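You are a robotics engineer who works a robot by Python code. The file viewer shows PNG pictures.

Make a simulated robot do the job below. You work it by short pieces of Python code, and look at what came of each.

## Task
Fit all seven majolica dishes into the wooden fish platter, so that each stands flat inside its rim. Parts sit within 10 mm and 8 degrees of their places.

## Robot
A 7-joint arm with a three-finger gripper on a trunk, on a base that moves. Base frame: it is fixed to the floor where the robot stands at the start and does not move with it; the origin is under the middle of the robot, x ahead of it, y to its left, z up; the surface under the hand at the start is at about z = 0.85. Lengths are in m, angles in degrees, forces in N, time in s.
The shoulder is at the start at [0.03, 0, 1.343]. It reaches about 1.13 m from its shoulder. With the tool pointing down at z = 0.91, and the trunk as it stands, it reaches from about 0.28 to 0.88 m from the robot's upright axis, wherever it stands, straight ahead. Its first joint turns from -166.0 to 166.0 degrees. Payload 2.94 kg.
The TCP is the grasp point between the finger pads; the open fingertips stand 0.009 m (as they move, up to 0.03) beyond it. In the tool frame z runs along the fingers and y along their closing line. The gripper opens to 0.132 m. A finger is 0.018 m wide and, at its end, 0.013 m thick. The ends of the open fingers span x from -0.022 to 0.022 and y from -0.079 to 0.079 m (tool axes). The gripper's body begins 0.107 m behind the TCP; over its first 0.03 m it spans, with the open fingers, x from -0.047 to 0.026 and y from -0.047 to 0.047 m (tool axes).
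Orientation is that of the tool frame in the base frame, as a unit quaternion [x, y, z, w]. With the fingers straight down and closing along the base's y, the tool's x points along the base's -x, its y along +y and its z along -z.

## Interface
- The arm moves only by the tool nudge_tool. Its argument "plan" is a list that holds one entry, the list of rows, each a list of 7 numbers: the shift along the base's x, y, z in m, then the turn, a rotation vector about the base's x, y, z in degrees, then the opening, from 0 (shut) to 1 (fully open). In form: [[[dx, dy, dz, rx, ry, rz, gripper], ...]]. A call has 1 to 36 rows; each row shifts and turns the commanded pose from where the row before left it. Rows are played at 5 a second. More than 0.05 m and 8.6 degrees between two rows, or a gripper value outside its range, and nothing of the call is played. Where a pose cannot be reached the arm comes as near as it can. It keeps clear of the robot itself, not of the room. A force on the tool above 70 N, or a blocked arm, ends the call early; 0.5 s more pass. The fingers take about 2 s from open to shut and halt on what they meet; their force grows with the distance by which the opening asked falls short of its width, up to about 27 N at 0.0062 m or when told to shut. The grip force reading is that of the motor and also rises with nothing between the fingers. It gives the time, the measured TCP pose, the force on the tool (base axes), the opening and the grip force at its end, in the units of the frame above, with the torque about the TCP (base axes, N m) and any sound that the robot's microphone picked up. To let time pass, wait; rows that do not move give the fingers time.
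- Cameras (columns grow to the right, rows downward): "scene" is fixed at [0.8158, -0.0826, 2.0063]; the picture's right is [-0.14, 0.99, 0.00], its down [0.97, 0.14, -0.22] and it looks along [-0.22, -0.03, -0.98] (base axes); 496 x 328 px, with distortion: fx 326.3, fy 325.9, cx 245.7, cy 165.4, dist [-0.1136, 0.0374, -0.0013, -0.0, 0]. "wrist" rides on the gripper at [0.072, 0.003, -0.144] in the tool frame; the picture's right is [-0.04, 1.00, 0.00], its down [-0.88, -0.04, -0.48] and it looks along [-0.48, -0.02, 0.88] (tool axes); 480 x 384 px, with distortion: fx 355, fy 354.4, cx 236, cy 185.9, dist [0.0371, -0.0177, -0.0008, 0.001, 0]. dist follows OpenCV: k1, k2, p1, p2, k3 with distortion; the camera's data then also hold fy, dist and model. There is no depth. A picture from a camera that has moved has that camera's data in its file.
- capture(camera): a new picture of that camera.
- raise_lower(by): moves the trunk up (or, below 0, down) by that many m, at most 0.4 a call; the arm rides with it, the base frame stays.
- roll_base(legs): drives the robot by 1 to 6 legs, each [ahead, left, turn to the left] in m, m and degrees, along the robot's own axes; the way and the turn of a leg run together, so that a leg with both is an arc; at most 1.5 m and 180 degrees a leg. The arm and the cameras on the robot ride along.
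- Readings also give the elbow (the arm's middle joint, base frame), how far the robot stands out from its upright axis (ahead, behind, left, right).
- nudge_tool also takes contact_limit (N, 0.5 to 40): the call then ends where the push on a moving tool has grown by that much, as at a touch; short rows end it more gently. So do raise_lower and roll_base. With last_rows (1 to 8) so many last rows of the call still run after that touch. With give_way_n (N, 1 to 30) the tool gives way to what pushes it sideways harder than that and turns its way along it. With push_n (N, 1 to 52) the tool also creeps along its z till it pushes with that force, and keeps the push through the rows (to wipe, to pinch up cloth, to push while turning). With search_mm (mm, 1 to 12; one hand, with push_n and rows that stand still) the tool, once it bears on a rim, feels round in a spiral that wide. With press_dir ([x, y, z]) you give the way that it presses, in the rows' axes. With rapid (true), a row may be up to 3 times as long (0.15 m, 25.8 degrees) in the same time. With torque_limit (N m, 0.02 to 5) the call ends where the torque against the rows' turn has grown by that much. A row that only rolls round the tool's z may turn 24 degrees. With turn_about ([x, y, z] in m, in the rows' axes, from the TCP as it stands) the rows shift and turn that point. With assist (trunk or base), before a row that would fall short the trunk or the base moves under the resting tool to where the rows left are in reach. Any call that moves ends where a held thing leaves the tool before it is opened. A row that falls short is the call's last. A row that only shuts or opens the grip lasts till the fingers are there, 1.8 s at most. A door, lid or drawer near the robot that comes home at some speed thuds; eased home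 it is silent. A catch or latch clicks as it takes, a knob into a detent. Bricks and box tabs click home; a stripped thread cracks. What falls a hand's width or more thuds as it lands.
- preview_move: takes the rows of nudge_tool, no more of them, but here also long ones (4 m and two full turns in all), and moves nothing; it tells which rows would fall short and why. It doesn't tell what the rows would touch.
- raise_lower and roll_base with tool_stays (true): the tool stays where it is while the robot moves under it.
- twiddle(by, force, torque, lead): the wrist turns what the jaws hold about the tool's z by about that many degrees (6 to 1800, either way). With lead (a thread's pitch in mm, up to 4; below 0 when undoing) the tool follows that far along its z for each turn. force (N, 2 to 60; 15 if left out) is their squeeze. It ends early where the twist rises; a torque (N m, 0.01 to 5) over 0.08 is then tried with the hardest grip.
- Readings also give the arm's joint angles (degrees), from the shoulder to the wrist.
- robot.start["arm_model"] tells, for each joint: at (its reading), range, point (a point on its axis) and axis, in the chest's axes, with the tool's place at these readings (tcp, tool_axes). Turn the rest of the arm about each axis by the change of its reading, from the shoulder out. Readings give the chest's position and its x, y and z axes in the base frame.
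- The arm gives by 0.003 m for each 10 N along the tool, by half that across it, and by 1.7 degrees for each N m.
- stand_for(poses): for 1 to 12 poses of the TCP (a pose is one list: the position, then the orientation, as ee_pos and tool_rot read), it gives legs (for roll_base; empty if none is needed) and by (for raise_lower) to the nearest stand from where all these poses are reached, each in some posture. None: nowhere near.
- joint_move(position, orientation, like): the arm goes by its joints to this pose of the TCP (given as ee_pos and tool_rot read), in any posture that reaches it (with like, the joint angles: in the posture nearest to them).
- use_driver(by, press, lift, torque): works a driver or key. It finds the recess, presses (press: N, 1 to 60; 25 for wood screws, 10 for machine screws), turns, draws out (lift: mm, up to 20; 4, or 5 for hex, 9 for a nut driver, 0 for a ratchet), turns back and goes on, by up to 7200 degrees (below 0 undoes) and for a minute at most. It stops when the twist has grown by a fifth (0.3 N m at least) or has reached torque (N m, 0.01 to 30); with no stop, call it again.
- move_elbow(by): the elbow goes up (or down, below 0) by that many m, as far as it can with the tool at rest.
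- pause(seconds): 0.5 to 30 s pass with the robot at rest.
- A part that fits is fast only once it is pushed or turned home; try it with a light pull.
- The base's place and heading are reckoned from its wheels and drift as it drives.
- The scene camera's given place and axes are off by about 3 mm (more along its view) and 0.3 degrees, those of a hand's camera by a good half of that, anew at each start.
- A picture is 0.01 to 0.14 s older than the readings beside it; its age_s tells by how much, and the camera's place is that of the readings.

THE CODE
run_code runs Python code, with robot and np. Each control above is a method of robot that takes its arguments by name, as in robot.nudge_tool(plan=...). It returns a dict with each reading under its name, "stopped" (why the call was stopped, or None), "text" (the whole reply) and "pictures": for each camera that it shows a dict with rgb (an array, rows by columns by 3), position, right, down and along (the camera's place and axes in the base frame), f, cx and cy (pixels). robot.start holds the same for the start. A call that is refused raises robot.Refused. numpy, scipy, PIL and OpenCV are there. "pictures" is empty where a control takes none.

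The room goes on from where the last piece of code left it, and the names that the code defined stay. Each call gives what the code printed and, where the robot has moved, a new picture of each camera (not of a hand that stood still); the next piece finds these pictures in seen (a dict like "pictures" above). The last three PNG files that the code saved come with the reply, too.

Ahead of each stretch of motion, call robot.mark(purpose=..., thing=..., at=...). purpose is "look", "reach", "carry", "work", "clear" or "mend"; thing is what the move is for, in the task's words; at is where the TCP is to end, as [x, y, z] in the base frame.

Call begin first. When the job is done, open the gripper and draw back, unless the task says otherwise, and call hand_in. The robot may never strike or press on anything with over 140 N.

Request:
begin()

```text
The code runs in /workdir/runs/start0.
time: 0.0
ee_pos: [0.3128, -0.4248, 1.1406]
tool_rot: [0.001, 1.0, 0.0, -0.001]
ft_force: [-0.5, -0.5, 0.6]
wrist_torque: [-0.03, 0.02, 0.0]
grip_width: 0.1318
grasp_force: 0.2
joint angles: [56.4, 10.2, 29.8, 101.3, 0.1, 38.7, -56.5]
elbow: [0.149, -0.1776, 1.7079]
trunk travel left (down, up): [-0.407, 0.133]
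robot x, y, heading: [0.0023, 0.0013, 0.0]
stands out: [0.377, 0.27, 0.27, 0.513]
chest position: [0.0042, -0.0032, 1.342]
chest axes: [[1.0, 0.0, -0.0026], [0.0, 1.0, 0.0022], [0.0026, -0.0022, 1.0]]
at 0 s; pictures: scene, wrist
```

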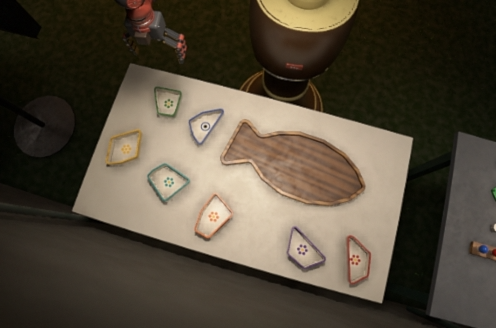

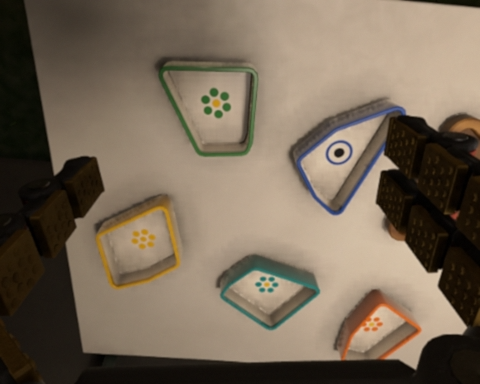

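```python
import cv2, pickle
from PIL import Image
S=robot.start
print(S.keys())
for k,v in S['pictures'].items():
    print(k,{a:(b if a!='rgb' else b.shape) for a,b in v.items()})
print(S['arm_model'])
print(S['text'])
def save(a,name,s=1):
    a=np.asarray(a)
    if s!=1: a=cv2.resize(a,None,fx=s,fy=s,interpolation=cv2.INTER_CUBIC)
    Image.fromarray(np.clip(a,0,255).astype(np.uint8)).save(name)
save(S['pictures']['scene']['rgb'][50:315,60:430],'scene.png',4)
save(S['pictures']['wrist']['rgb'],'wrist.png',3)
```

```text
dict_keys(['stopped', 'text', 'time', 'ee_pos', 'tool_rot', 'ft_force', 'wrist_torque', 'grip_width', 'grasp_force', 'joint angles', 'elbow', 'trunk travel left (down, up)', 'robot x, y, heading', 'stands out', 'chest position', 'chest axes', 'pictures', 'arm_model'])
scene {'position': array([ 0.8158, -0.0826,  2.0063]), 'right': array([-0.1391,  0.9903,  0.    ]), 'down': array([ 0.9662,  0.1358, -0.2192]), 'along': array([-0.2171, -0.0305, -0.9757]), 'f': 326.3, 'cx': 245.7, 'cy': 165.4, 'fy': 325.9, 'dist': array([-0.1136,  0.0374, -0.0013, -0.    ,  0.    ]), 'model': 'radial', 'age_s': 0.076, 'rgb': (328, 496, 3)}
wrist {'position': array([ 0.2411, -0.4215,  1.2853]), 'right': array([ 0.0433,  0.9991, -0.0013]), 'down': array([ 0.8795, -0.0375,  0.4745]), 'along': array([ 0.474 , -0.0217, -0.8802]), 'f': 355.0, 'cx': 236.0, 'cy': 185.9, 'fy': 354.4, 'dist': array([ 0.0371, -0.0177, -0.0008,  0.001 ,  0.    ]), 'model': 'radial', 'age_s': 0.025, 'rgb': (384, 480, 3)}
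{'at': [56.41, 10.17, 29.76, 101.29, 0.05, 38.67, -56.46], 'range': [[-164.0, 164.0], [-84.0, 118.0], [-26.0, 95.0], [2.0, 147.0], [-164.0, 164.0], [-115.0, 115.0], [-172.0, 172.0]], 'point': [[0.027, 0.0026, -0.1769], [0.0265, 0.003, 0.0011], [0.0477, -0.0294, 0.2214], [0.1444, -0.1752, 0.3667], [0.2083, -0.2713, 0.2901], [0.3061, -0.4182, 0.0719], [0.3064, -0.4185, 0.0019]], 'axis': [[0.0026, -0.0022, -1.0], [0.8331, 0.5532, 0.001], [0.8331, 0.5532, 0.001], [0.8331, 0.5532, 0.001], [0.3485, -0.5234, -0.7775], [0.8334, 0.5526, 0.0015], [0.0041, -0.0035, -1.0]], 'slides': [False, False, False, False, False, False, False], 'tcp': [0.3072, -0.4192, -0.1961], 'tool_axes': [[-1.0, -0.0001, -0.0041], [0.0, 1.0, -0.0035], [0.0041, -0.0035, -1.0]]}
time: 0.0
ee_pos: [0.3128, -0.4248, 1.1406]
tool_rot: [0.001, 1.0, 0.0, -0.001]
ft_force: [-0.5, -0.5, 0.6]
wrist_torque: [-0.03, 0.02, 0.0]
grip_width: 0.1318
grasp_force: 0.2
joint angles: [56.4, 10.2, 29.8, 101.3, 0.1, 38.7, -56.5]
elbow: [0.149, -0.1776, 1.7079]
trunk travel left (down, up): [-0.407, 0.133]
robot x, y, heading: [0.0023, 0.0013, 0.0]
stands out: [0.377, 0.27, 0.27, 0.513]
chest position: [0.0042, -0.0032, 1.342]
chest axes: [[1.0, 0.0, -0.0026], [0.0, 1.0, 0.0022], [0.0026, -0.0022, 1.0]]
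at 0 s; pictures: scene.png, wrist.png
```

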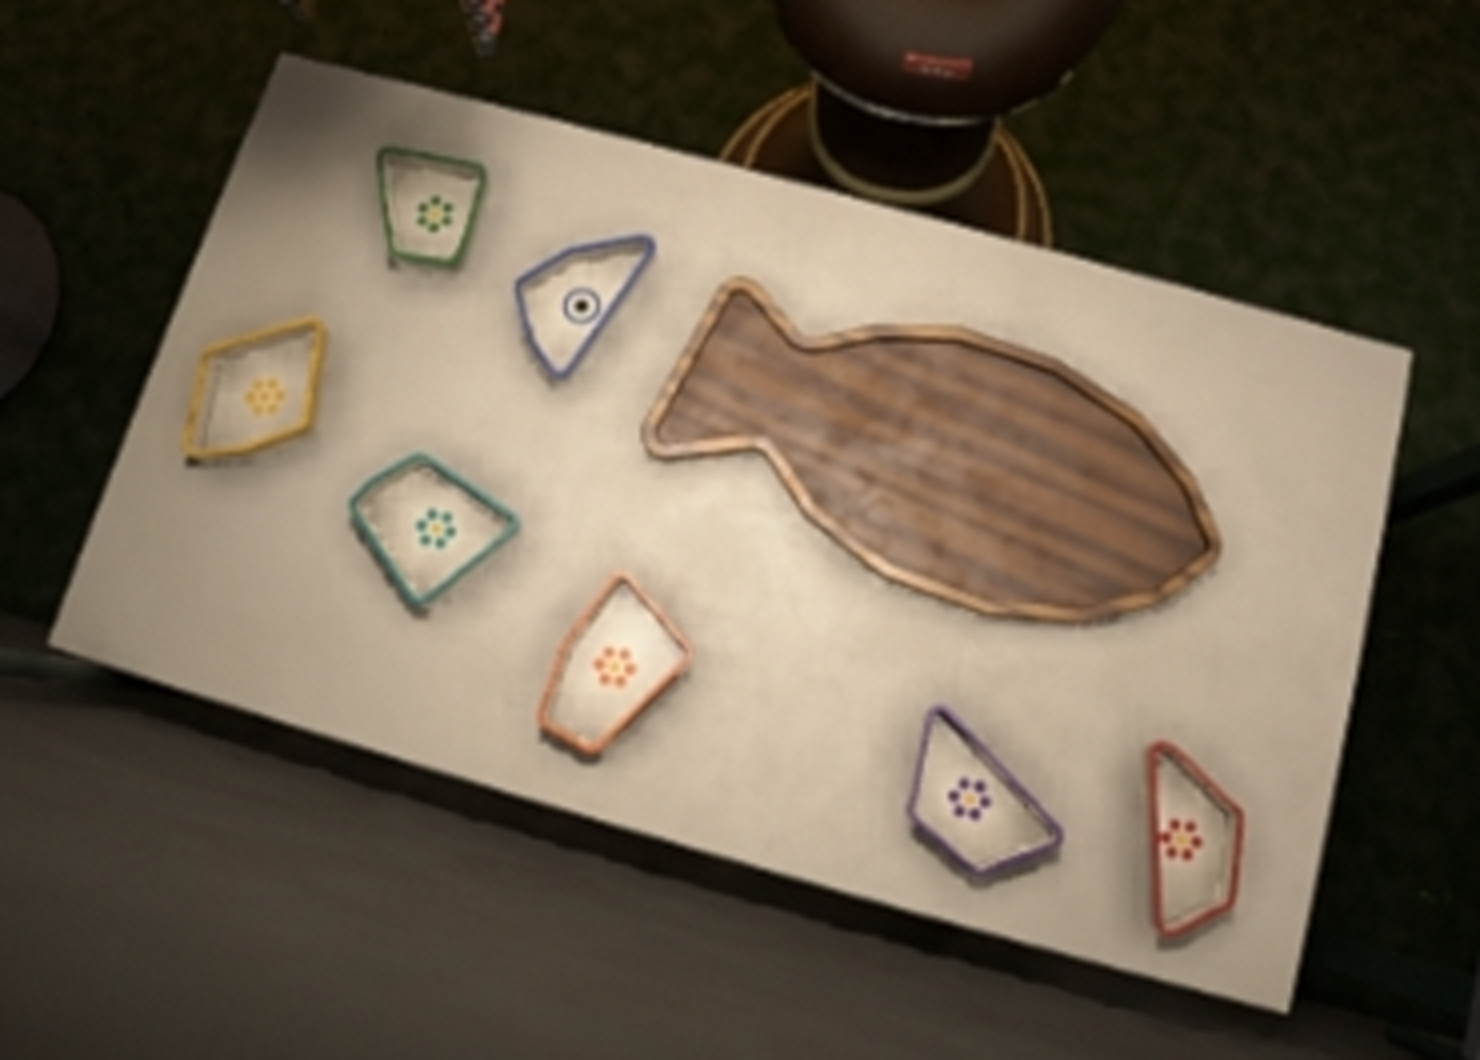

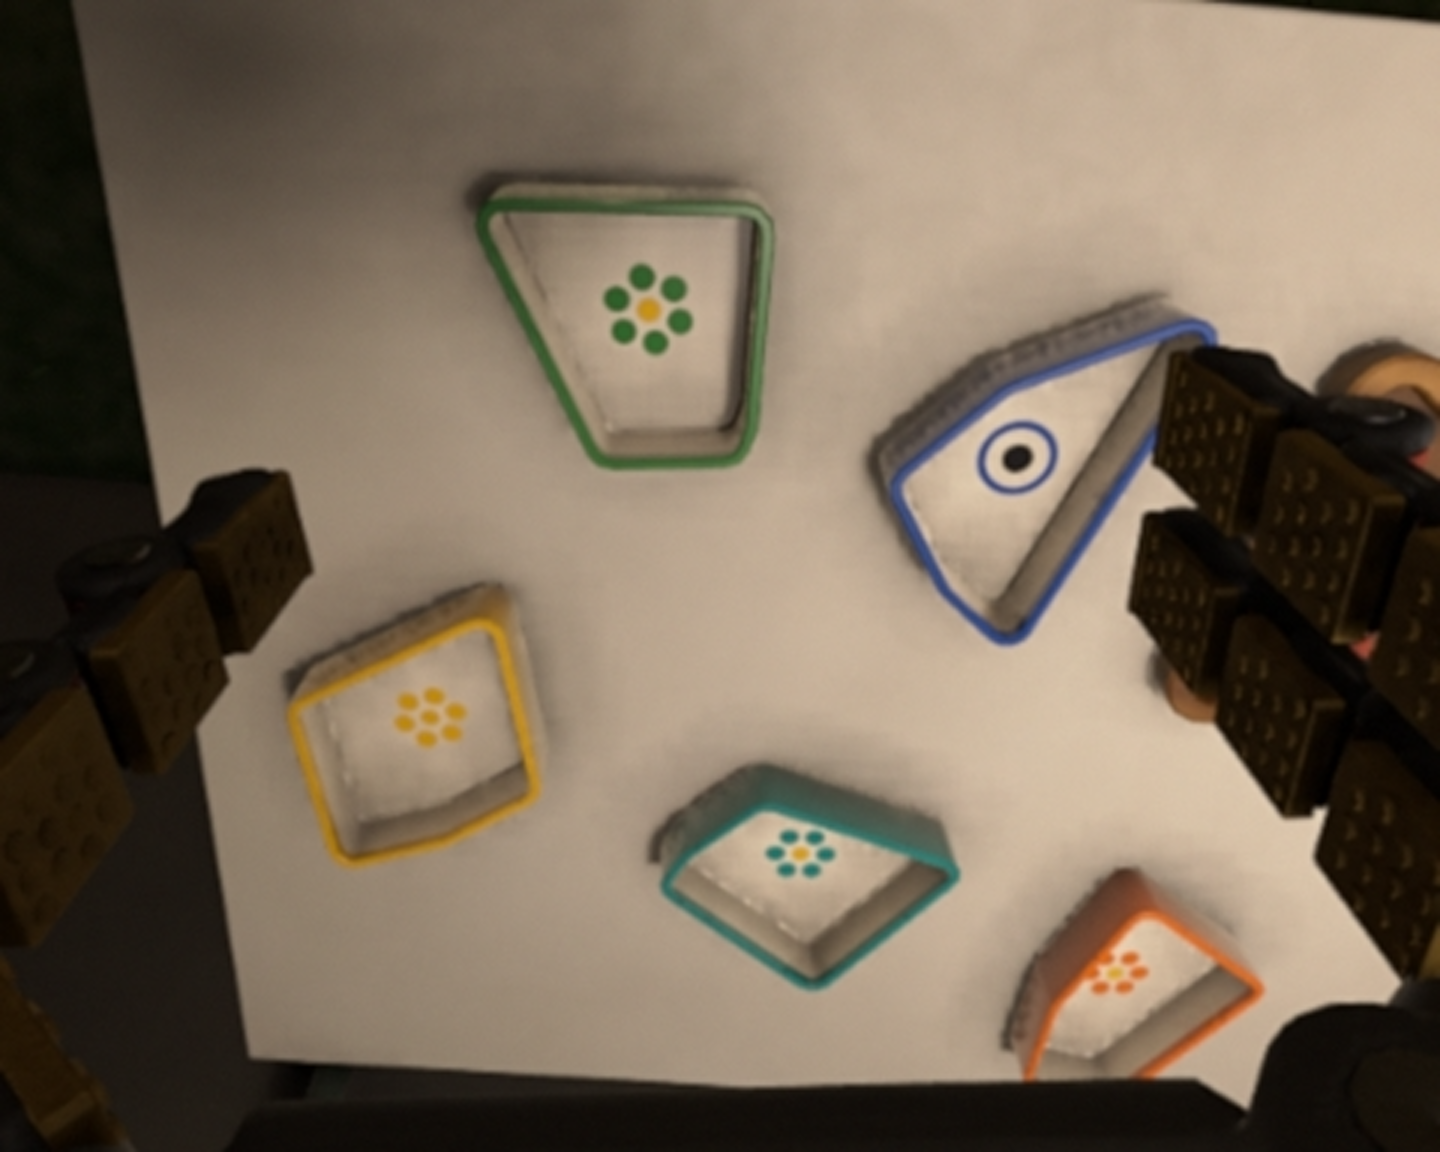

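```python
from scipy.spatial.transform import Rotation as Rot
from scipy.optimize import least_squares, minimize
from scipy import ndimage as ndi
def avgcap(cam,n=6):
    ps=[robot.capture(camera=cam)['pictures'][cam] for i in range(n)]
    p=dict(ps[0]); p['rgb']=np.mean([q['rgb'].astype(np.float32) for q in ps],0)
    p['sd']=np.std([q['rgb'].astype(np.float32) for q in ps],0).mean()
    return p
def Kof(p): return np.array([[p['f'],0,p['cx']],[0,p['fy'],p['cy']],[0,0,1.]])
def Rof(p):
    R=np.array([p['right'],p['down'],p['along']],float)
    u,s,vt=np.linalg.svd(R); return u@vt
def proj(p,X):
    X=np.asarray(X,float); sh=X.shape[:-1]
    c=(X.reshape(-1,3)-p['position'])@Rof(p).T
    x=c[:,0]/c[:,2]; y=c[:,1]/c[:,2]; k1,k2,p1,p2,k3=p['dist']
    r2=x*x+y*y; g=1+k1*r2+k2*r2**2+k3*r2**3
    xd=x*g+2*p1*x*y+p2*(r2+2*x*x); yd=y*g+p1*(r2+2*y*y)+2*p2*x*y
    uv=np.stack([xd*p['f']+p['cx'],yd*p['fy']+p['cy']],-1)
    uv[(c[:,2]<=0)|(r2>2)]=-1000
    return uv.reshape(sh+(2,))
def rays(p,uv):
    uv=np.asarray(uv,float).reshape(-1,1,2)
    n=cv2.undistortPointsIter(uv,Kof(p),np.asarray(p['dist'],float),None,None,(3,50,1e-10)).reshape(-1,2)
    d=np.c_[n,np.ones(len(n))]@Rof(p); return d/np.linalg.norm(d,axis=1)[:,None]
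def back(p,uv,z):
    d=rays(p,uv); t=(z-p['position'][2])/d[:,2]; return p['position']+d*t[:,None]
def tri(obs):
    A=np.zeros((3,3));b=np.zeros(3)
    for p,uv in obs:
        d=rays(p,uv)[0]; M=np.eye(3)-np.outer(d,d); A+=M; b+=M@p['position']
    X=np.linalg.solve(A,b)
    return X,[np.round(proj(p,X)-uv,2) for p,uv in obs]
def ortho(p,x0,x1,y0,y1,z,res=0.001):
    xs=np.arange(x0,x1,res); ys=np.arange(y0,y1,res)
    X,Y=np.meshgrid(xs,ys,indexing='ij')
    uv=proj(p,np.stack([X,Y,np.full_like(X,z)],-1)).astype(np.float32)
    return cv2.remap(np.asarray(p['rgb'],np.float32),uv[...,0],uv[...,1],cv2.INTER_CUBIC)
sc0=avgcap('scene',8); w0=avgcap('wrist',6)
print(sc0['sd'],w0['sd'])
s4=lambda u,v:np.array([(u+.5)/4-.5+60,(v+.5)/4-.5+50])
w3=lambda u,v:np.array([(u+.5)/3-.5,(v+.5)/3-.5])
for n,a,b in [('g',(435,213),(648,309)),('b',(581,305),(1017,457)),('y',(265,396),(430,717)),('t',(436,528),(800,853)),('o',(614,666),(1115,973)),
  ('tablecorner',(48,641),(250,1056)),('rim t',(418,604),(815,985)),('rim t2',(517,521),(955,873)),('rim b',(558,376),(1010,637)),('rim o',(622,577),(1146,912)),('rim g',(381,152),(486,208)),('rim y',(189,456),(345,861))]:
    print(n,tri([(sc0,s4(*a)),(w0,w3(*b))]))
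save(ortho(sc0,0.2,1.0,-0.62,0.55,0.875,0.0008),'o.png')
```

```text
0.69015515 4.2160416
g (array([ 0.35678253, -0.44963751,  0.84930734]), [array([-0.74,  0.1 ]), array([ 2.1 , -0.97])])
b (array([ 0.43000322, -0.29296488,  0.84900504]), [array([-0.43,  0.18]), array([ 1.21, -0.68])])
y (array([ 0.55775096, -0.57279812,  0.85200479]), [array([-0.81, -0.13]), array([ 1.95, -0.61])])
t (array([ 0.65774502, -0.38852626,  0.8507757 ]), [array([-0.68,  0.07]), array([ 1.37, -0.58])])
o (array([ 0.75690046, -0.20810052,  0.85123179]), [array([-0.41,  0.12]), array([ 0.81, -0.33])])
tablecorner (array([ 0.81155056, -0.72705763,  0.84809693]), [array([-0.68, -0.18]), array([ 1.42, -0.52])])
rim t (array([ 0.72967479, -0.38364103,  0.8774997 ]), [array([-0.39,  0.04]), array([ 0.74, -0.32])])
rim t2 (array([ 0.64584498, -0.31120458,  0.88008257]), [array([-0.84,  0.18]), array([ 1.82, -0.77])])
rim b (array([ 0.5078607 , -0.29648481,  0.87525956]), [array([-0.15,  0.05]), array([ 0.38, -0.18])])
rim o (array([ 0.68091256, -0.2105676 ,  0.87686894]), [array([-0.39,  0.13]), array([ 0.87, -0.36])])
rim g (array([ 0.31071796, -0.50598077,  0.87330209]), [array([-0.57,  0.01]), array([ 1.8 , -0.65])])
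rim y (array([ 0.62788223, -0.62134562,  0.87654539]), [array([-1.05, -0.25]), array([ 2.52, -0.8 ])])
at 0 s; pictures: o.png
```

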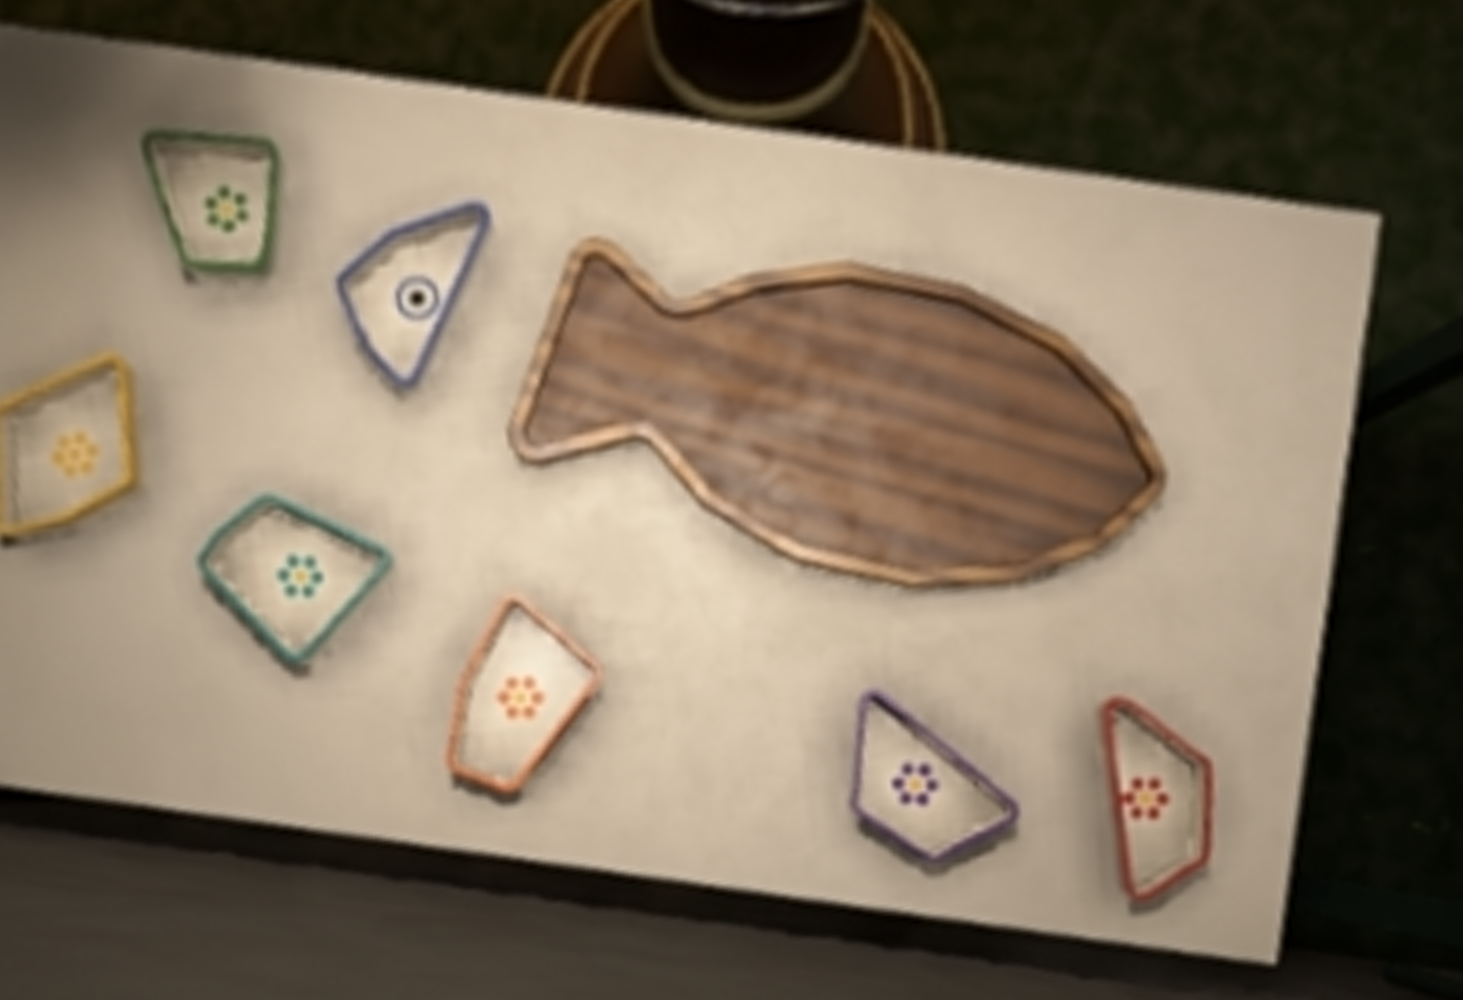

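```python
ZR=0.877
cen={'green':(0.357,-0.45),'blue':(0.43,-0.29),'yellow':(0.558,-0.572),'teal':(0.658,-0.385),'orange':(0.757,-0.205),'purple':(0.825,0.125),'red':(0.838,0.305)}
def grid(im,x0,y0,res,step=0.02):
    im=np.clip(im,0,255).astype(np.uint8).copy()
    h,w=im.shape[:2]
    for x in np.arange(np.ceil(x0/step)*step,x0+h*res,step):
        r=int(round((x-x0)/res)); cv2.line(im,(0,r),(6,r),(255,255,0),1); cv2.putText(im,'%.2f'%x,(8,r+4),0,0.33,(255,255,0),1)
    for y in np.arange(np.ceil(y0/step)*step,y0+w*res,step):
        c=int(round((y-y0)/res)); cv2.line(im,(c,0),(c,6),(255,255,0),1); cv2.putText(im,'%.2f'%y,(c-16,16),0,0.33,(255,255,0),1)
    return im
ims=[grid(ortho(sc0,c[0]-.1,c[0]+.1,c[1]-.1,c[1]+.1,ZR,0.0005)[:400,:400],c[0]-.1,c[1]-.1,0.0005) for c in cen.values()]
ims.append(ims[0]*0)
save(np.vstack([np.hstack(ims[:4]),np.hstack(ims[4:])]),'a.png')
ims=[grid(ortho(w0,c[0]-.1,c[0]+.1,c[1]-.1,c[1]+.1,ZR,0.0005)[:400,:400],c[0]-.1,c[1]-.1,0.0005) for c in list(cen.values())[:6]]
save(np.vstack([np.hstack(ims[:3]),np.hstack(ims[3:])]),'b.png')
save(grid(ortho(sc0,0.36,0.70,-0.24,0.34,0.865,0.0004),0.36,-0.24,0.0004),'c.png')
```

```text
at 0 s; pictures: a.png, b.png, c.png
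```

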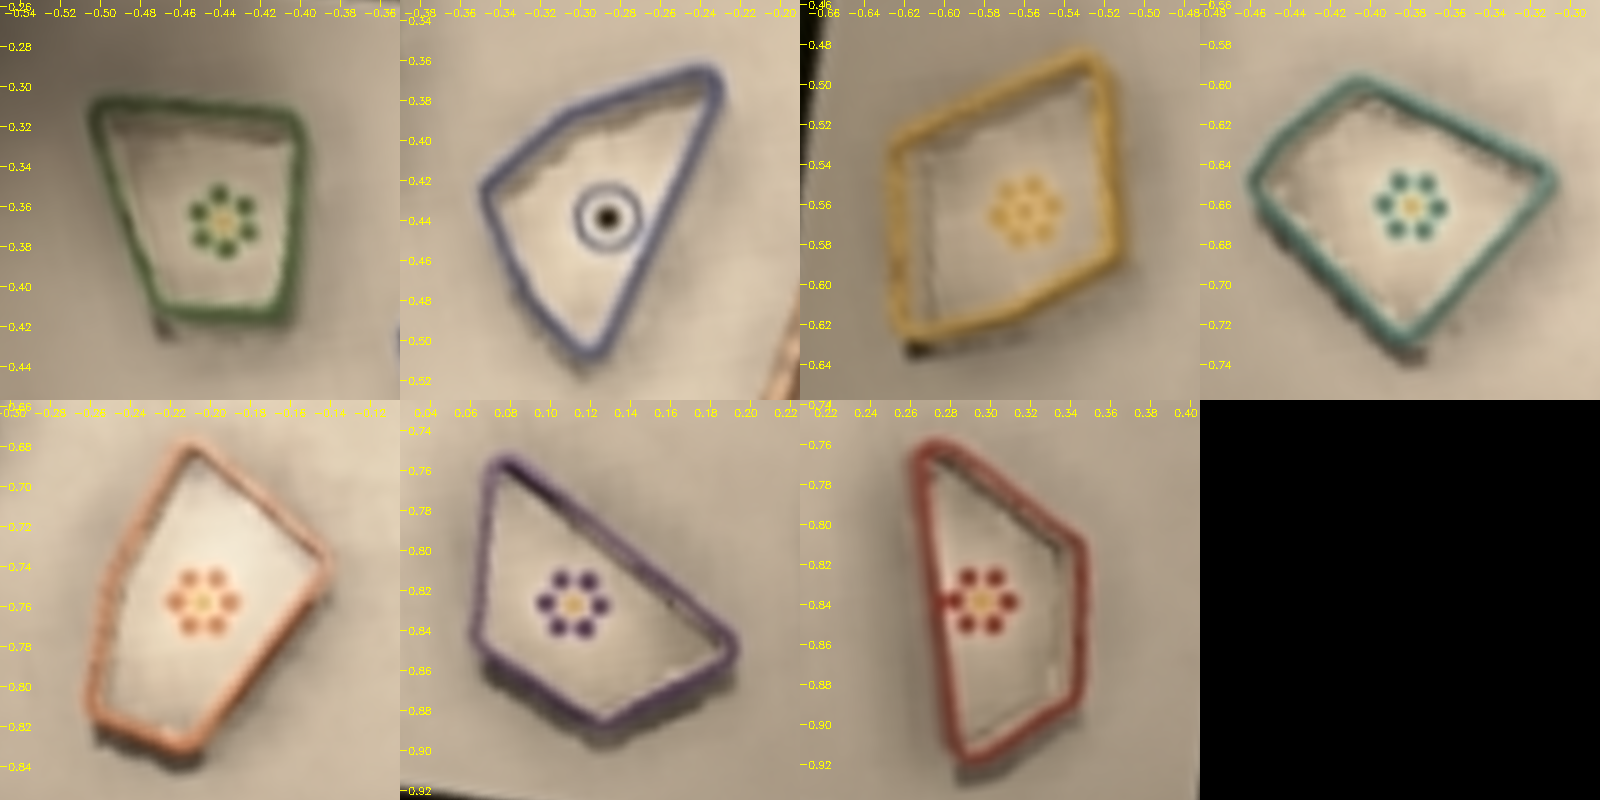

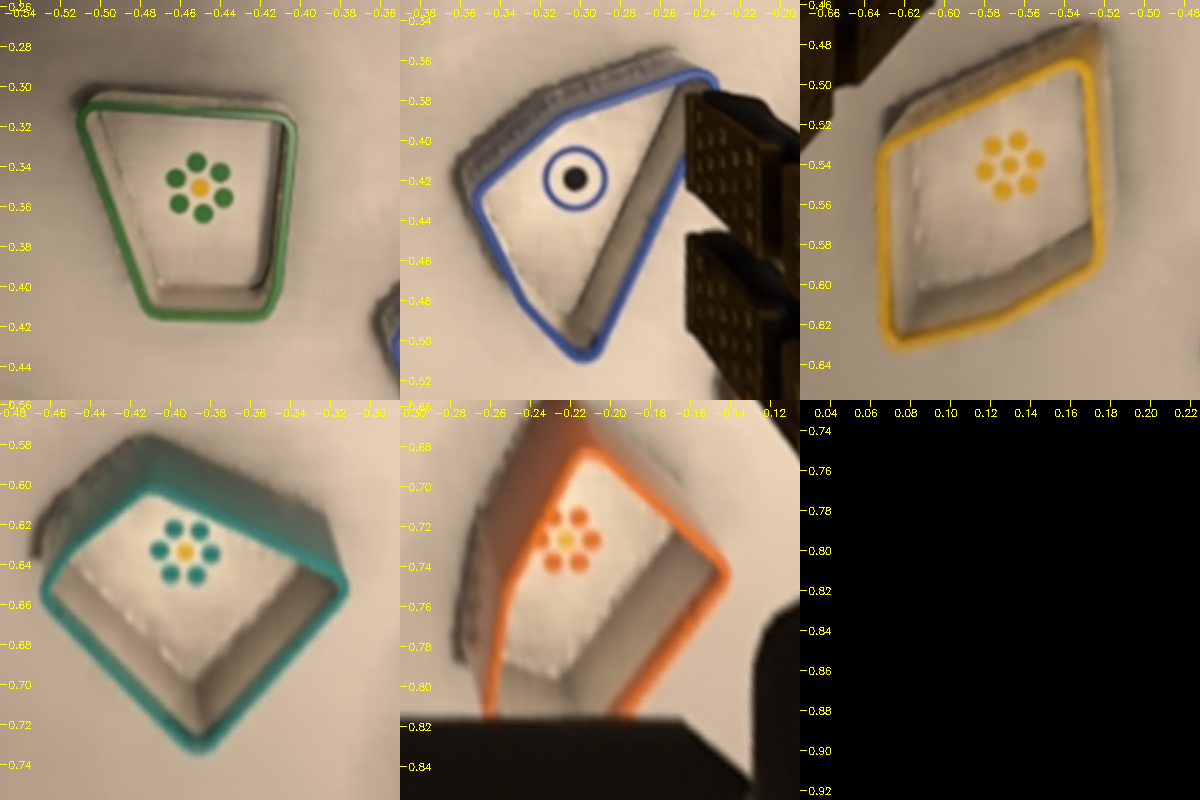

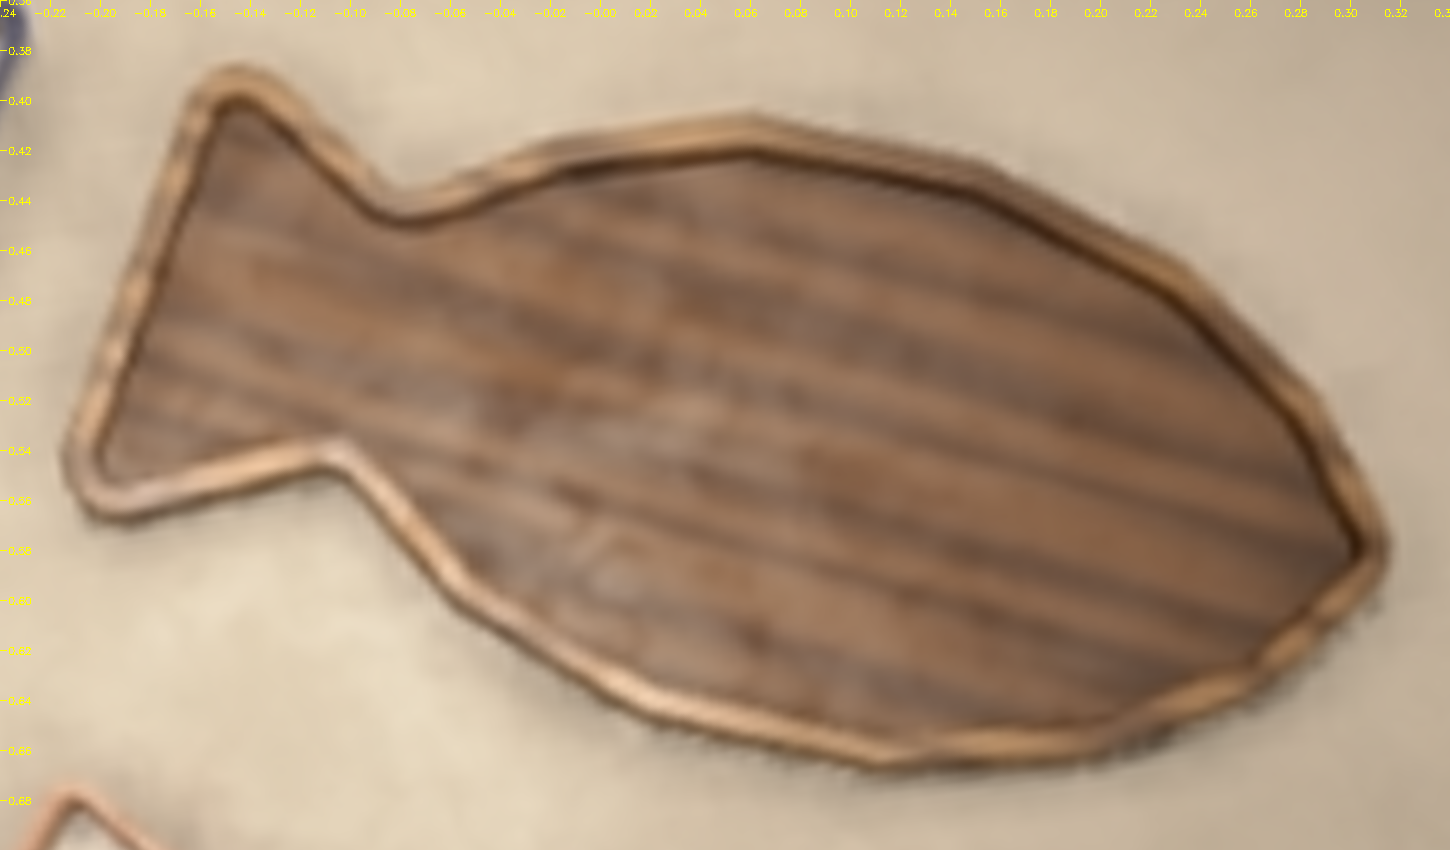

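```python
init={'green':[(92,102),(302,118),(285,318),(158,310)],
'blue':[(85,190),(165,115),(330,62),(195,368),(125,292)],
'yellow':[(97,148),(302,50),(317,258),(215,312),(100,340)],
'teal':[(50,185),(85,135),(158,78),(358,178),(205,343)],
'orange':[(188,40),(330,165),(190,355),(90,315),(110,180)],
'purple':[(95,50),(345,248),(205,327),(75,243)],
'red':[(115,30),(282,145),(278,300),(160,370)]}
def area(P): return 0.5*np.sum(P[:,0]*np.roll(P[:,1],-1)-P[:,1]*np.roll(P[:,0],-1))
def ccw(P): return P if area(P)>0 else P[::-1].copy()
P0={k:ccw(np.array([(cen[k][0]-.1+r*.0005,cen[k][1]-.1+c*.0005) for c,r in v])) for k,v in init.items()}
def samp(p,X):
    uv=proj(p,X); im=np.asarray(p['rgb'],np.float32)
    return np.stack([ndi.map_coordinates(im[...,c],[uv[...,1],uv[...,0]],order=3,mode='nearest') for c in range(3)],-1)
def feat(rgb,name):
    L=np.log(np.maximum(rgb,0)+8); r,g,b=L[...,0],L[...,1],L[...,2]
    return {'green':g-(r+b)/2,'blue':b-r,'yellow':(r+g)/2-b,'teal':g-r,'orange':r-b,'purple':b-g,'red':r-g,'plat':(r+g)/2}[name]
def lines2poly(Ls):
    out=[]
    for i in range(len(Ls)):
        n1,d1=Ls[i-1]; n2,d2=Ls[i]; out.append(np.linalg.solve(np.array([n1,n2]),[d1,d2]))
    return np.array(out)
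def poly2lines(P):
    Ls=[]
    for i in range(len(P)):
        t=P[(i+1)%len(P)]-P[i]; t=t/np.linalg.norm(t); n=np.array([t[1],-t[0]]); Ls.append((n,n@P[i]))
    return Ls
def offset(P,d): return lines2poly([(n,c+d) for n,c in poly2lines(P)])
def ridgepts(p,P,name,z,w=0.008,margin=0.008,step=0.002):
    res=[]
    for i in range(len(P)):
        a,b=P[i],P[(i+1)%len(P)]; L=np.linalg.norm(b-a); t=(b-a)/L; n=np.array([t[1],-t[0]])
        def mg(j):
            u=P[j-1]-P[j%len(P)]; v=P[(j+1)%len(P)]-P[j%len(P)]
            an=np.arccos(u@v/np.linalg.norm(u)/np.linalg.norm(v)); return 0.002+margin/np.tan(an/2)
        ss=np.arange(mg(i),L-mg(i+1),step); o=np.arange(-w,w+1e-9,0.00025)
        if len(ss)==0: res.append(np.zeros((0,4))); continue
        XY=a+ss[:,None,None]*t+o[None,:,None]*n
        f=feat(samp(p,np.concatenate([XY,np.full(XY.shape[:2]+(1,),z)],-1)),name)
        pts=[]
        for s,fr in zip(ss,f):
            k=np.argmax(fr)
            if k<3 or k>len(o)-4: continue
            bl=fr[:k].min(); br=fr[k:].min()
            hl=(fr[k]+bl)/2; hr=(fr[k]+br)/2
            l=k
            while l>0 and fr[l]>hl: l-=1
            r=k
            while r<len(o)-1 and fr[r]>hr: r+=1
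            ol=np.interp(hl,[fr[l],fr[l+1]],[o[l],o[l+1]]); orr=np.interp(hr,[fr[r],fr[r-1]],[o[r],o[r-1]])
            pts.append(np.r_[a+s*t+(ol+orr)/2*n,orr-ol,fr[k]-max(bl,br)])
        res.append(np.array(pts).reshape(-1,4))
    return res
def fitline(pts,n0):
    m=np.ones(len(pts),bool)
    for it in range(4):
        c=pts[m].mean(0); u,s,vt=np.linalg.svd(pts[m]-c); n=vt[1]*np.sign(vt[1]@n0)
        r=(pts-c)@n; m=np.abs(r)<max(2.5*np.median(np.abs(r))*1.48,0.0003)
    return n,n@c
def desc(P):
    s=''
    for i in range(len(P)):
        u=P[i-1]-P[i]; v=P[(i+1)%len(P)]-P[i]
        an=np.degrees(np.arctan2(v[0]*u[1]-v[1]*u[0],u@v))%360
        s+=' <%d:%.1f> %.1f'%(i,an,np.linalg.norm(v)*1000)
    return s+'  A=%.1f'%(area(P)*1e4)
def refine(p,P,name,z,**kw):
    for it in range(2):
        R=ridgepts(p,P,name,z,**kw); L0=poly2lines(P)
        P=lines2poly([fitline(r[:,:2],l[0]) if len(r)>4 else l for r,l in zip(R,L0)])
    return P,R
PS={}
for k in P0:
    PS[k],R=refine(sc0,P0[k],k,ZR); print(k,desc(PS[k]))
PW={}
for k in ['green','yellow','teal']:
    PW[k],R=refine(w0,PS[k]+[0.002,-0.005],k,ZR); print('w',k,desc(PW[k]),[np.round(np.median(r[:,2])*1000,1) for r in R])
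pl0=ccw(np.array([(0.36+r*.0004,-0.24+c*.0004) for c,r in [(222,55),(402,210),(555,155),(755,132),(980,180),(1178,275),(1305,405),(1385,562),(1250,680),(1095,742),(885,752),(645,702),(455,585),(340,450),(60,520)]]))
PL,R=refine(sc0,pl0,'orange',0.865,w=0.009); print(desc(pl0)); print(desc(PL))
```

```text
green  <0:111.6> 64.5 <1:92.1> 100.5 <2:89.9> 109.7 <3:66.3> 112.3  A=88.8
blue  <0:159.7> 49.0 <1:68.2> 170.1 <2:46.7> 88.2 <3:157.6> 58.0 <4:107.9> 57.3  A=89.4
yellow  <0:79.4> 56.5 <1:163.1> 60.6 <2:114.4> 104.0 <3:70.2> 112.7 <4:112.8> 98.4  A=113.9
teal  <0:85.8> 116.9 <1:73.7> 112.3 <2:116.3> 47.7 <3:164.0> 30.3 <4:100.2> 113.1  A=108.7
orange  <0:160.3> 71.5 <1:101.9> 53.8 <2:106.1> 119.9 <3:92.9> 96.4 <4:78.9> 77.3  A=106.5
purple  <0:118.6> 74.4 <1:119.3> 84.4 <2:66.3> 165.6 <3:55.7> 102.4  A=97.4
red  <0:64.3> 71.9 <1:124.8> 75.2 <2:124.8> 106.1 <3:46.2> 178.9  A=90.6
w green  <0:111.2> 62.3 <1:94.4> 101.0 <2:87.7> 110.7 <3:66.7> 112.3  A=88.4 [np.float64(4.7), np.float64(5.8), np.float64(4.5), np.float64(4.4)]
w yellow  <0:78.5> 56.9 <1:164.6> 58.0 <2:115.7> 106.5 <3:67.9> 114.5 <4:113.3> 98.9  A=114.0 [np.float64(6.9), np.float64(6.4), np.float64(5.6), np.float64(5.5), np.float64(5.7)]
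w teal  <0:87.0> 116.5 <1:73.8> 113.8 <2:114.5> 52.9 <3:161.4> 26.9 <4:103.3> 112.4  A=110.2 [np.float64(6.1), np.float64(6.3), np.float64(5.5), np.float64(5.2), np.float64(6.3)]
 <0:56.8> 115.4 <1:243.6> 70.9 <2:162.1> 89.3 <3:160.1> 98.1 <4:165.5> 84.1 <5:160.9> 66.8 <6:160.6> 71.7 <7:104.2> 70.5 <8:162.7> 72.7 <9:160.0> 87.8 <10:166.4> 92.0 <11:161.4> 80.5 <12:166.8> 65.0 <13:240.5> 95.0 <14:68.5> 197.0  A=886.3
 <0:55.6> 111.0 <1:244.0> 74.0 <2:162.5> 85.3 <3:160.5> 104.6 <4:159.3> 49.4 <5:171.1> 93.9 <6:155.4> 68.6 <7:105.0> 64.9 <8:163.0> 69.6 <9:161.4> 90.0 <10:163.7> 90.3 <11:163.0> 71.4 <12:166.7> 76.8 <13:242.7> 89.6 <14:66.2> 193.0  A=853.2
at 0 s; pictures: none, as the robot has not moved
```

```python
import time, itertools
def centroid(P):
    Q=np.roll(P,-1,0); c=P[:,0]*Q[:,1]-P[:,1]*Q[:,0]; return ((P+Q)*c[:,None]).sum(0)/(3*c.sum())
def R2(a): return np.array([[np.cos(a),-np.sin(a)],[np.sin(a),np.cos(a)]])
def normals(P):
    t=np.roll(P,-1,0)-P; t/=np.linalg.norm(t,axis=1)[:,None]; n=np.c_[t[:,1],-t[:,0]]; return n,(n*P).sum(1)
def sep(A,B):
    na,da=normals(A); nb,db=normals(B)
    return max(((B@na.T).min(0)-da).max(),((A@nb.T).min(0)-db).max())
inner=offset(pl0,-0.006)
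print(np.round(inner,4))
body=inner[1:14]; nb_,db_=normals(body)
shape={k:PS[k]-centroid(PS[k]) for k in PS}
G=0.005
big={k:offset(shape[k],G) for k in shape}
print(sum(area(b) for b in big.values()),area(inner))
# candidates: an edge of the piece lies along an edge of the body
cands={}
for k in ['blue','green','yellow','teal','orange','red']:
    B=big[k]; out=[]
    for i in range(len(B)):
        e=B[(i+1)%len(B)]-B[i]; le=np.linalg.norm(e)
        for j in range(len(body)):
            f=body[(j+1)%len(body)]-body[j]; lf=np.linalg.norm(f)
            a=np.arctan2(f[1],f[0])-np.arctan2(e[1],e[0])
            for s in np.arange(-0.03,lf-le+0.03,0.005):
                t=body[j]+f/lf*s-R2(a)@B[i]
                Q=shape[k]@R2(a).T+t
                if (Q@nb_.T-db_)[:,:-1].max()<0.002 and (Q@nb_.T-db_)[:,-1].max()<0.008: out.append((a,t,Q))
    cands[k]=out; print(k,len(out))
cands['blue']=[c for c in cands['blue'] if np.linalg.norm(c[2][4]-inner[7])<0.015]
order=['blue','yellow','orange','teal','red','green']
sols=[]; t0=time.time()
def rec(d,rem,cur):
    if time.time()-t0>40: return
    if d==len(order): sols.append(list(cur)); return
    for c in rem[order[d]]:
        r2={}; ok=True
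        for k in order[d+1:]:
            r2[k]=[x for x in rem[k] if np.linalg.norm(x[1]-c[1])>0.06 and (np.linalg.norm(x[1]-c[1])>0.19 or sep(x[2],c[2])>-0.002)]
            if not r2[k]: ok=False;break
        if ok: rec(d+1,r2,cur+[c])
cands['blue']=sorted(cands['blue'],key=lambda c:(c[2]@nb_.T-db_).max())[:1]
rec(0,cands,[]); print(len(sols),time.time()-t0)
from collections import Counter
print(Counter(tuple((int(round(np.degrees(c[0])%360/10)*10)) for c in s) for s in sols))
```

```text
[[ 0.5595 -0.2067]
 [ 0.5333 -0.1018]
 [ 0.5894 -0.054 ]
 [ 0.6351  0.0203]
 [ 0.6548  0.1145]
 [ 0.6509  0.1967]
 [ 0.6268  0.2568]
 [ 0.5834  0.3065]
 [ 0.5255  0.2771]
 [ 0.475   0.2276]
 [ 0.4377  0.15  ]
 [ 0.4189  0.0617]
 [ 0.4279 -0.0166]
 [ 0.4508 -0.0805]
 [ 0.3923 -0.1484]]
0.08501027380294975 0.08064433722729647
blue 450
green 219
yellow 313
teal 381
orange 374
red 221
220 42.0411536693573
Counter({(180, 340, 290, 110, 170, 70): 110, (180, 330, 290, 110, 170, 70): 110})
at 0 s; pictures: none, as the robot has not moved
```

```python
names=['blue','yellow','orange','teal','red','green','purple']
s=sols[len(sols)//2]
x0=[[c[0],*c[1]] for c in s]
e=shape['purple'][3]-shape['purple'][2]; f=inner[0]-inner[14]
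a=np.arctan2(f[1],f[0])-np.arctan2(e[1],e[0]); x0.append([a,*centroid(inner[[0,1,13,14]])])
def placed(x,shape): return {k:shape[k]@R2(x[3*i]).T+x[3*i+1:3*i+3] for i,k in enumerate(names)}
def gaps(Q,inner,lab=False):
    g=[];L=[]
    n,d=normals(inner)
    for k in names:
        es=[0,13,14] if k=='purple' else range(1,13)
        for j in es:
            v=np.sort(d[j]-Q[k]@n[j]); g+=list(v[:2]); L+=[(k,j)]*2
    for a,b in itertools.combinations(names,2): g.append(sep(Q[a],Q[b])); L.append((a,b))
    return (np.array(g),L) if lab else np.array(g)
def solve(x0,outer,inner):
    f=lambda x:np.exp(-gaps(placed(x,outer),inner)/0.003)
    return least_squares(f,np.ravel(x0),x_scale=[0.02,0.001,0.001]*7,max_nfev=100).x
outer={k:offset(shape[k],0.0022) for k in shape}
xs=solve(x0,outer,inner); Q=placed(xs,outer)
g,L=gaps(Q,inner,True); print([(l,round(v*1000,1)) for l,v in zip(L,g) if v<0.008])
for i,k in enumerate(names): print(k,np.round(centroid(PS[k]),4),round((np.degrees(xs[3*i])+180)%360-180,1),np.round(xs[3*i+1:3*i+3],4))
col={'blue':(60,90,255),'yellow':(255,220,0),'orange':(255,130,30),'teal':(0,200,190),'red':(255,30,30),'green':(30,200,30),'purple':(190,80,255)}
def draw(im,P,x0,y0,res,c,num=False):
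    pts=np.c_[(P[:,1]-y0)/res,(P[:,0]-x0)/res]
    cv2.polylines(im,[np.round(pts*16).astype(np.int32)],True,c,1,cv2.LINE_AA,4)
    if num:
        for i in range(len(P)):
            m=(pts[i]+pts[(i+1)%len(P)])/2; m=m+(pts.mean(0)-m)*0.2; cv2.putText(im,str(i),(int(m[0])-4,int(m[1])+4),0,0.5,c,1)
im=grid(ortho(sc0,0.25,0.97,-0.66,0.4,0.868,0.0007),0.25,-0.66,0.0007,0.05)
for k in names: draw(im,Q[k],0.25,-0.66,0.0007,col[k],True); draw(im,PS[k],0.25,-0.66,0.0007,col[k],True)
draw(im,inner,0.25,-0.66,0.0007,(255,255,255))
save(im,'a.png')
```

```text
[(('blue', 4), np.float64(-0.4)), (('blue', 5), np.float64(5.0)), (('blue', 6), np.float64(4.4)), (('blue', 6), np.float64(4.9)), (('blue', 7), np.float64(1.3)), (('blue', 7), np.float64(4.7)), (('blue', 8), np.float64(1.5)), (('blue', 8), np.float64(1.7)), (('yellow', 3), np.float64(0.4)), (('yellow', 3), np.float64(3.4)), (('yellow', 4), np.float64(2.1)), (('yellow', 4), np.float64(2.6)), (('orange', 9), np.float64(4.4)), (('orange', 10), np.float64(0.2)), (('orange', 10), np.float64(4.2)), (('orange', 11), np.float64(0.8)), (('orange', 11), np.float64(3.0)), (('orange', 12), np.float64(3.8)), (('teal', 2), np.float64(3.8)), (('teal', 2), np.float64(4.4)), (('teal', 3), np.float64(4.0)), (('teal', 3), np.float64(5.8)), (('red', 1), np.float64(7.1)), (('red', 2), np.float64(-2.8)), (('red', 11), np.float64(-2.1)), (('red', 12), np.float64(0.1)), (('red', 12), np.float64(1.8)), (('green', 8), np.float64(-0.8)), (('green', 9), np.float64(4.6)), (('green', 9), np.float64(5.6)), (('green', 10), np.float64(4.3)), (('purple', 0), np.float64(1.2)), (('purple', 0), np.float64(3.1)), (('purple', 13), np.float64(1.1)), (('purple', 13), np.float64(4.5)), (('purple', 14), np.float64(1.2)), (('purple', 14), np.float64(1.2)), (('blue',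 'yellow'), np.float64(0.1)), (('blue', 'green'), np.float64(-0.2)), (('yellow', 'teal'), np.float64(-1.0)), (('yellow', 'green'), np.float64(-0.0)), (('orange', 'teal'), np.float64(0.2)), (('orange', 'red'), np.float64(2.2)), (('orange', 'green'), np.float64(-0.9)), (('teal', 'red'), np.float64(-1.6)), (('teal', 'green'), np.float64(2.9)), (('red', 'purple'), np.float64(2.6))]
blue [ 0.43   -0.2911] -179.7 [0.5771 0.2391]
yellow [ 0.5593 -0.5696] -26.7 [0.5983 0.129 ]
orange [ 0.7598 -0.2063] -75.3 [0.468  0.0662]
teal [ 0.6585 -0.3873] 110.7 [0.5624 0.0289]
red [0.8396 0.3036] 167.8 [ 0.508  -0.0476]
green [ 0.3581 -0.447 ] 68.4 [0.505  0.1701]
purple [0.8288 0.1162] 110.1 [ 0.4843 -0.1394]
at 0 s; pictures: a.png
```

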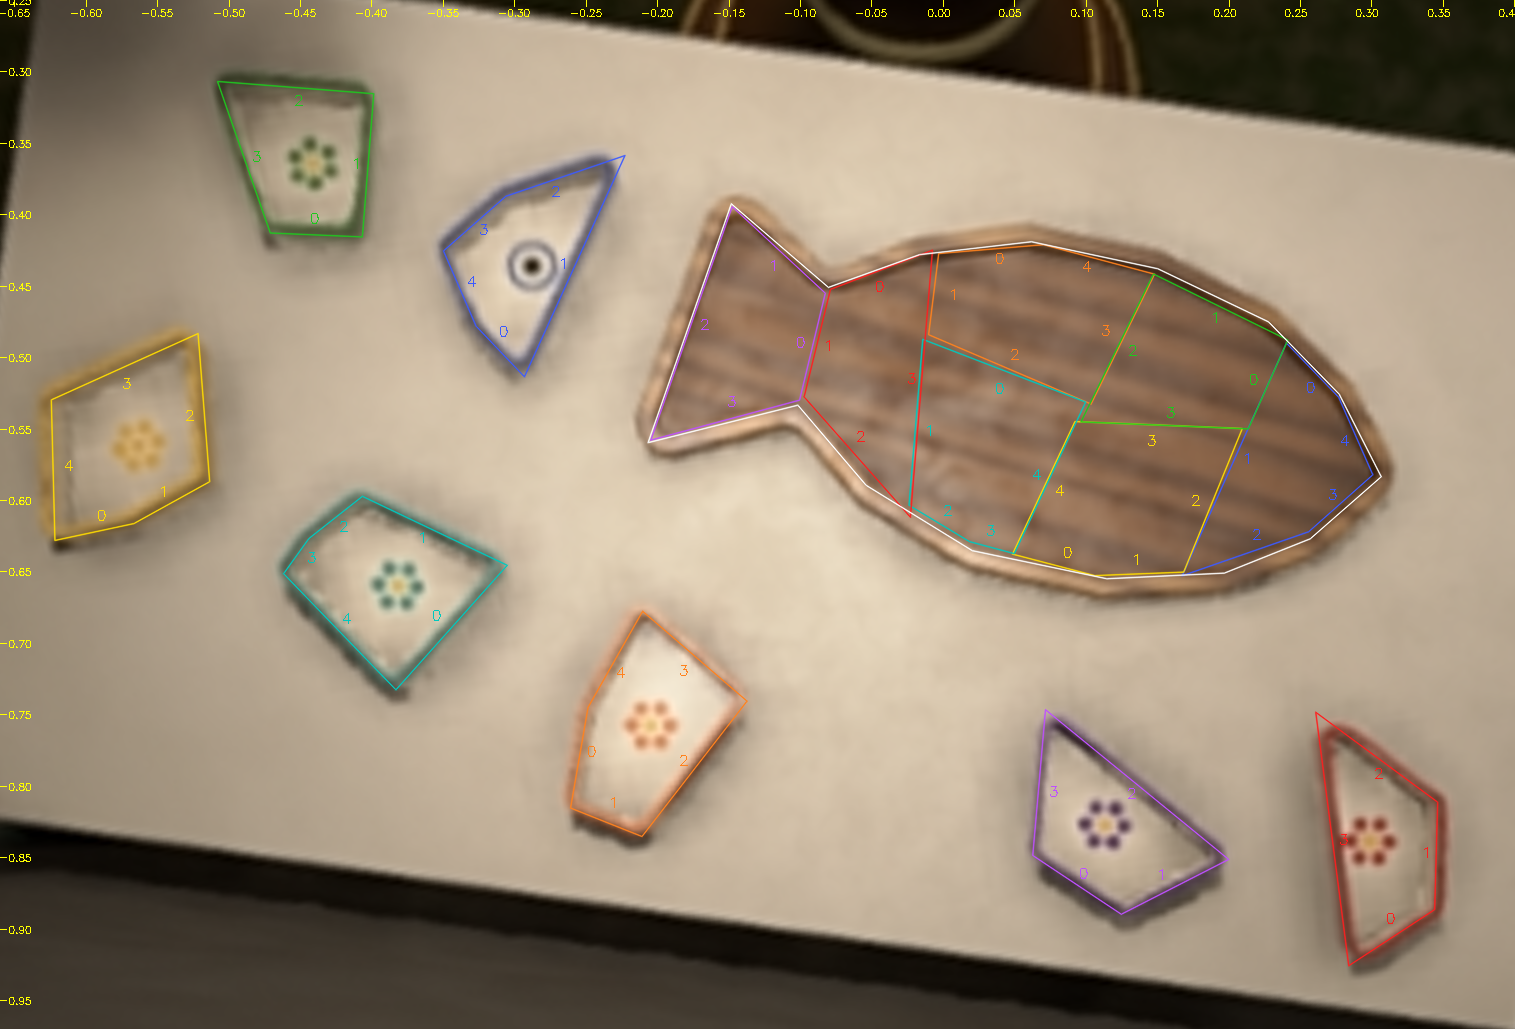

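```python
R0=Rot.from_quat([0,1,0,0])
def Ryaw(psi): return Rot.from_euler('z',psi,degrees=True)*R0
def yawof(q):
    y=Rot.from_quat(q).apply([0,1,0]); return np.degrees(np.arctan2(y[1],y[0]))-90
wrap=lambda a:(a+180)%360-180
def grasp_on(P,i,thumb_in=True,margin=0.032,shift=0):
    a,b=P[i],P[(i+1)%len(P)]; L=np.linalg.norm(b-a); t=(b-a)/L; n=np.array([t[1],-t[0]])
    s0=(centroid(P)-a)@t; s=np.clip(s0+shift,min(margin,L/2),max(L-margin,L/2))
    psi=wrap(np.degrees(np.arctan2(n[1],n[0]))-90+(0 if thumb_in else 180))
    return a+s*t,psi,s-s0,(a-centroid(P))@n
planG={'blue':(1,True),'green':(1,True),'yellow':(4,False),'teal':(0,True),'orange':(4,False),'purple':(2,False),'red':(2,True)}
Qc=placed(xs,shape)
for k,(i,ti) in planG.items():
    g,psi,off,d=grasp_on(PS[k],i,ti); h,psi2,_,_=grasp_on(Qc[k],i,ti)
    az=lambda p:np.degrees(np.arctan2(p[1],p[0]-0.03))
    r=robot.stand_for(poses=[[*g,0.89,*Ryaw(psi).as_quat()],[*g,0.97,*Ryaw(psi).as_quat()],[*h,0.89,*Ryaw(psi2).as_quat()],[*h,0.99,*Ryaw(psi2).as_quat()]])
    print(k,np.round(g,3),round(psi),'j7',round(wrap(az(g)-psi)),'->',np.round(h,3),round(psi2),'j7',round(wrap(az(h)-psi2)),'off',round(off,3),round(d,3),r['text'] if isinstance(r,dict) else r)
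```

```text
blue [ 0.443 -0.261] -24 j7 -8 -> [0.564 0.209] 156 j7 -134 off 0.0 0.032 legs: []
by: 0.0
green [ 0.362 -0.402] -5 j7 -46 -> [0.465 0.19 ] 64 j7 -40 off 0.0 0.045 legs: []
by: 0.0
yellow [ 0.562 -0.624] 1 j7 -51 -> [0.576 0.08 ] -25 j7 34 off 0.001 0.054 legs: [[0.075, -0.15, 0.0]]
by: 0.0
teal [ 0.693 -0.348] -42 j7 14 -> [0.513 0.048] 69 j7 -63 off 0.0 0.052 legs: [[0.075, -0.075, 0.0]]
by: 0.0
orange [ 0.717 -0.233] -30 j7 11 -> [0.431 0.101] -105 j7 119 off -0.024 0.044 legs: [[0.075, 0.0, 0.0]]
by: 0.0
purple [0.801 0.139] -129 j7 139 -> [ 0.473 -0.173] -19 j7 -2 off 0.0 0.035 legs: [[0.15, 0.0, 0.0]]
by: 0.0
red [0.792 0.32 ] 54 j7 -31 -> [ 0.551 -0.074] -139 j7 130 off 0.015 0.048 legs: [[0.15, 0.075, 0.0]]
by: 0.0
at 0 s; pictures: scene, wrist
```

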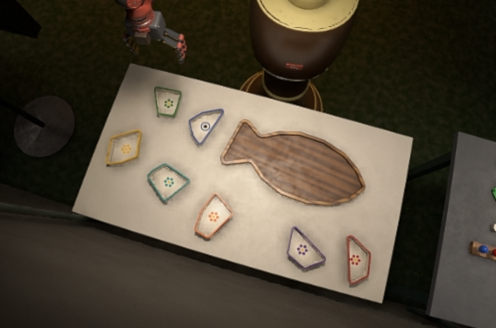

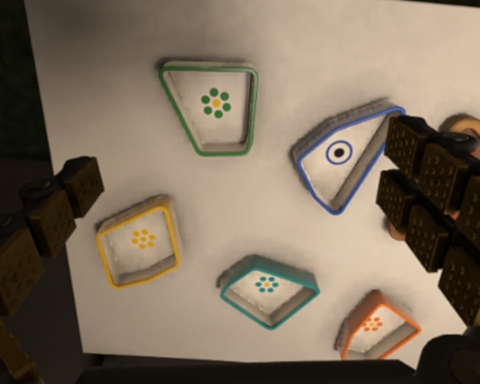

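```python
p0=np.array(S['ee_pos'])
for k,(i,ti) in planG.items():
    g,psi,off,d=grasp_on(PS[k],i,ti); h,psi2,_,_=grasp_on(Qc[k],i,ti)
    rows=[[*(np.r_[g,0.96]-p0),0,0,psi,0.3],[0,0,-0.07,0,0,0,0.3],[0,0,0.07,0,0,0,0.3],[*((h-g)/2),0,0,0,(psi2-psi)/2,0.3],[*((h-g)/2),0,0,0,(psi2-psi)/2,0.3],[0,0,-0.07,0,0,0,0.3]]
    r=robot.preview_move(plan=[[[float(v) for v in r] for r in rows]]); print(k,r['text'])
```

```text
blue every row is in reach
green every row is in reach
yellow every row is in reach
teal every row is in reach
orange every row is in reach
purple every row is in reach
red every row is in reach
at 0 s; pictures: scene, wrist
```

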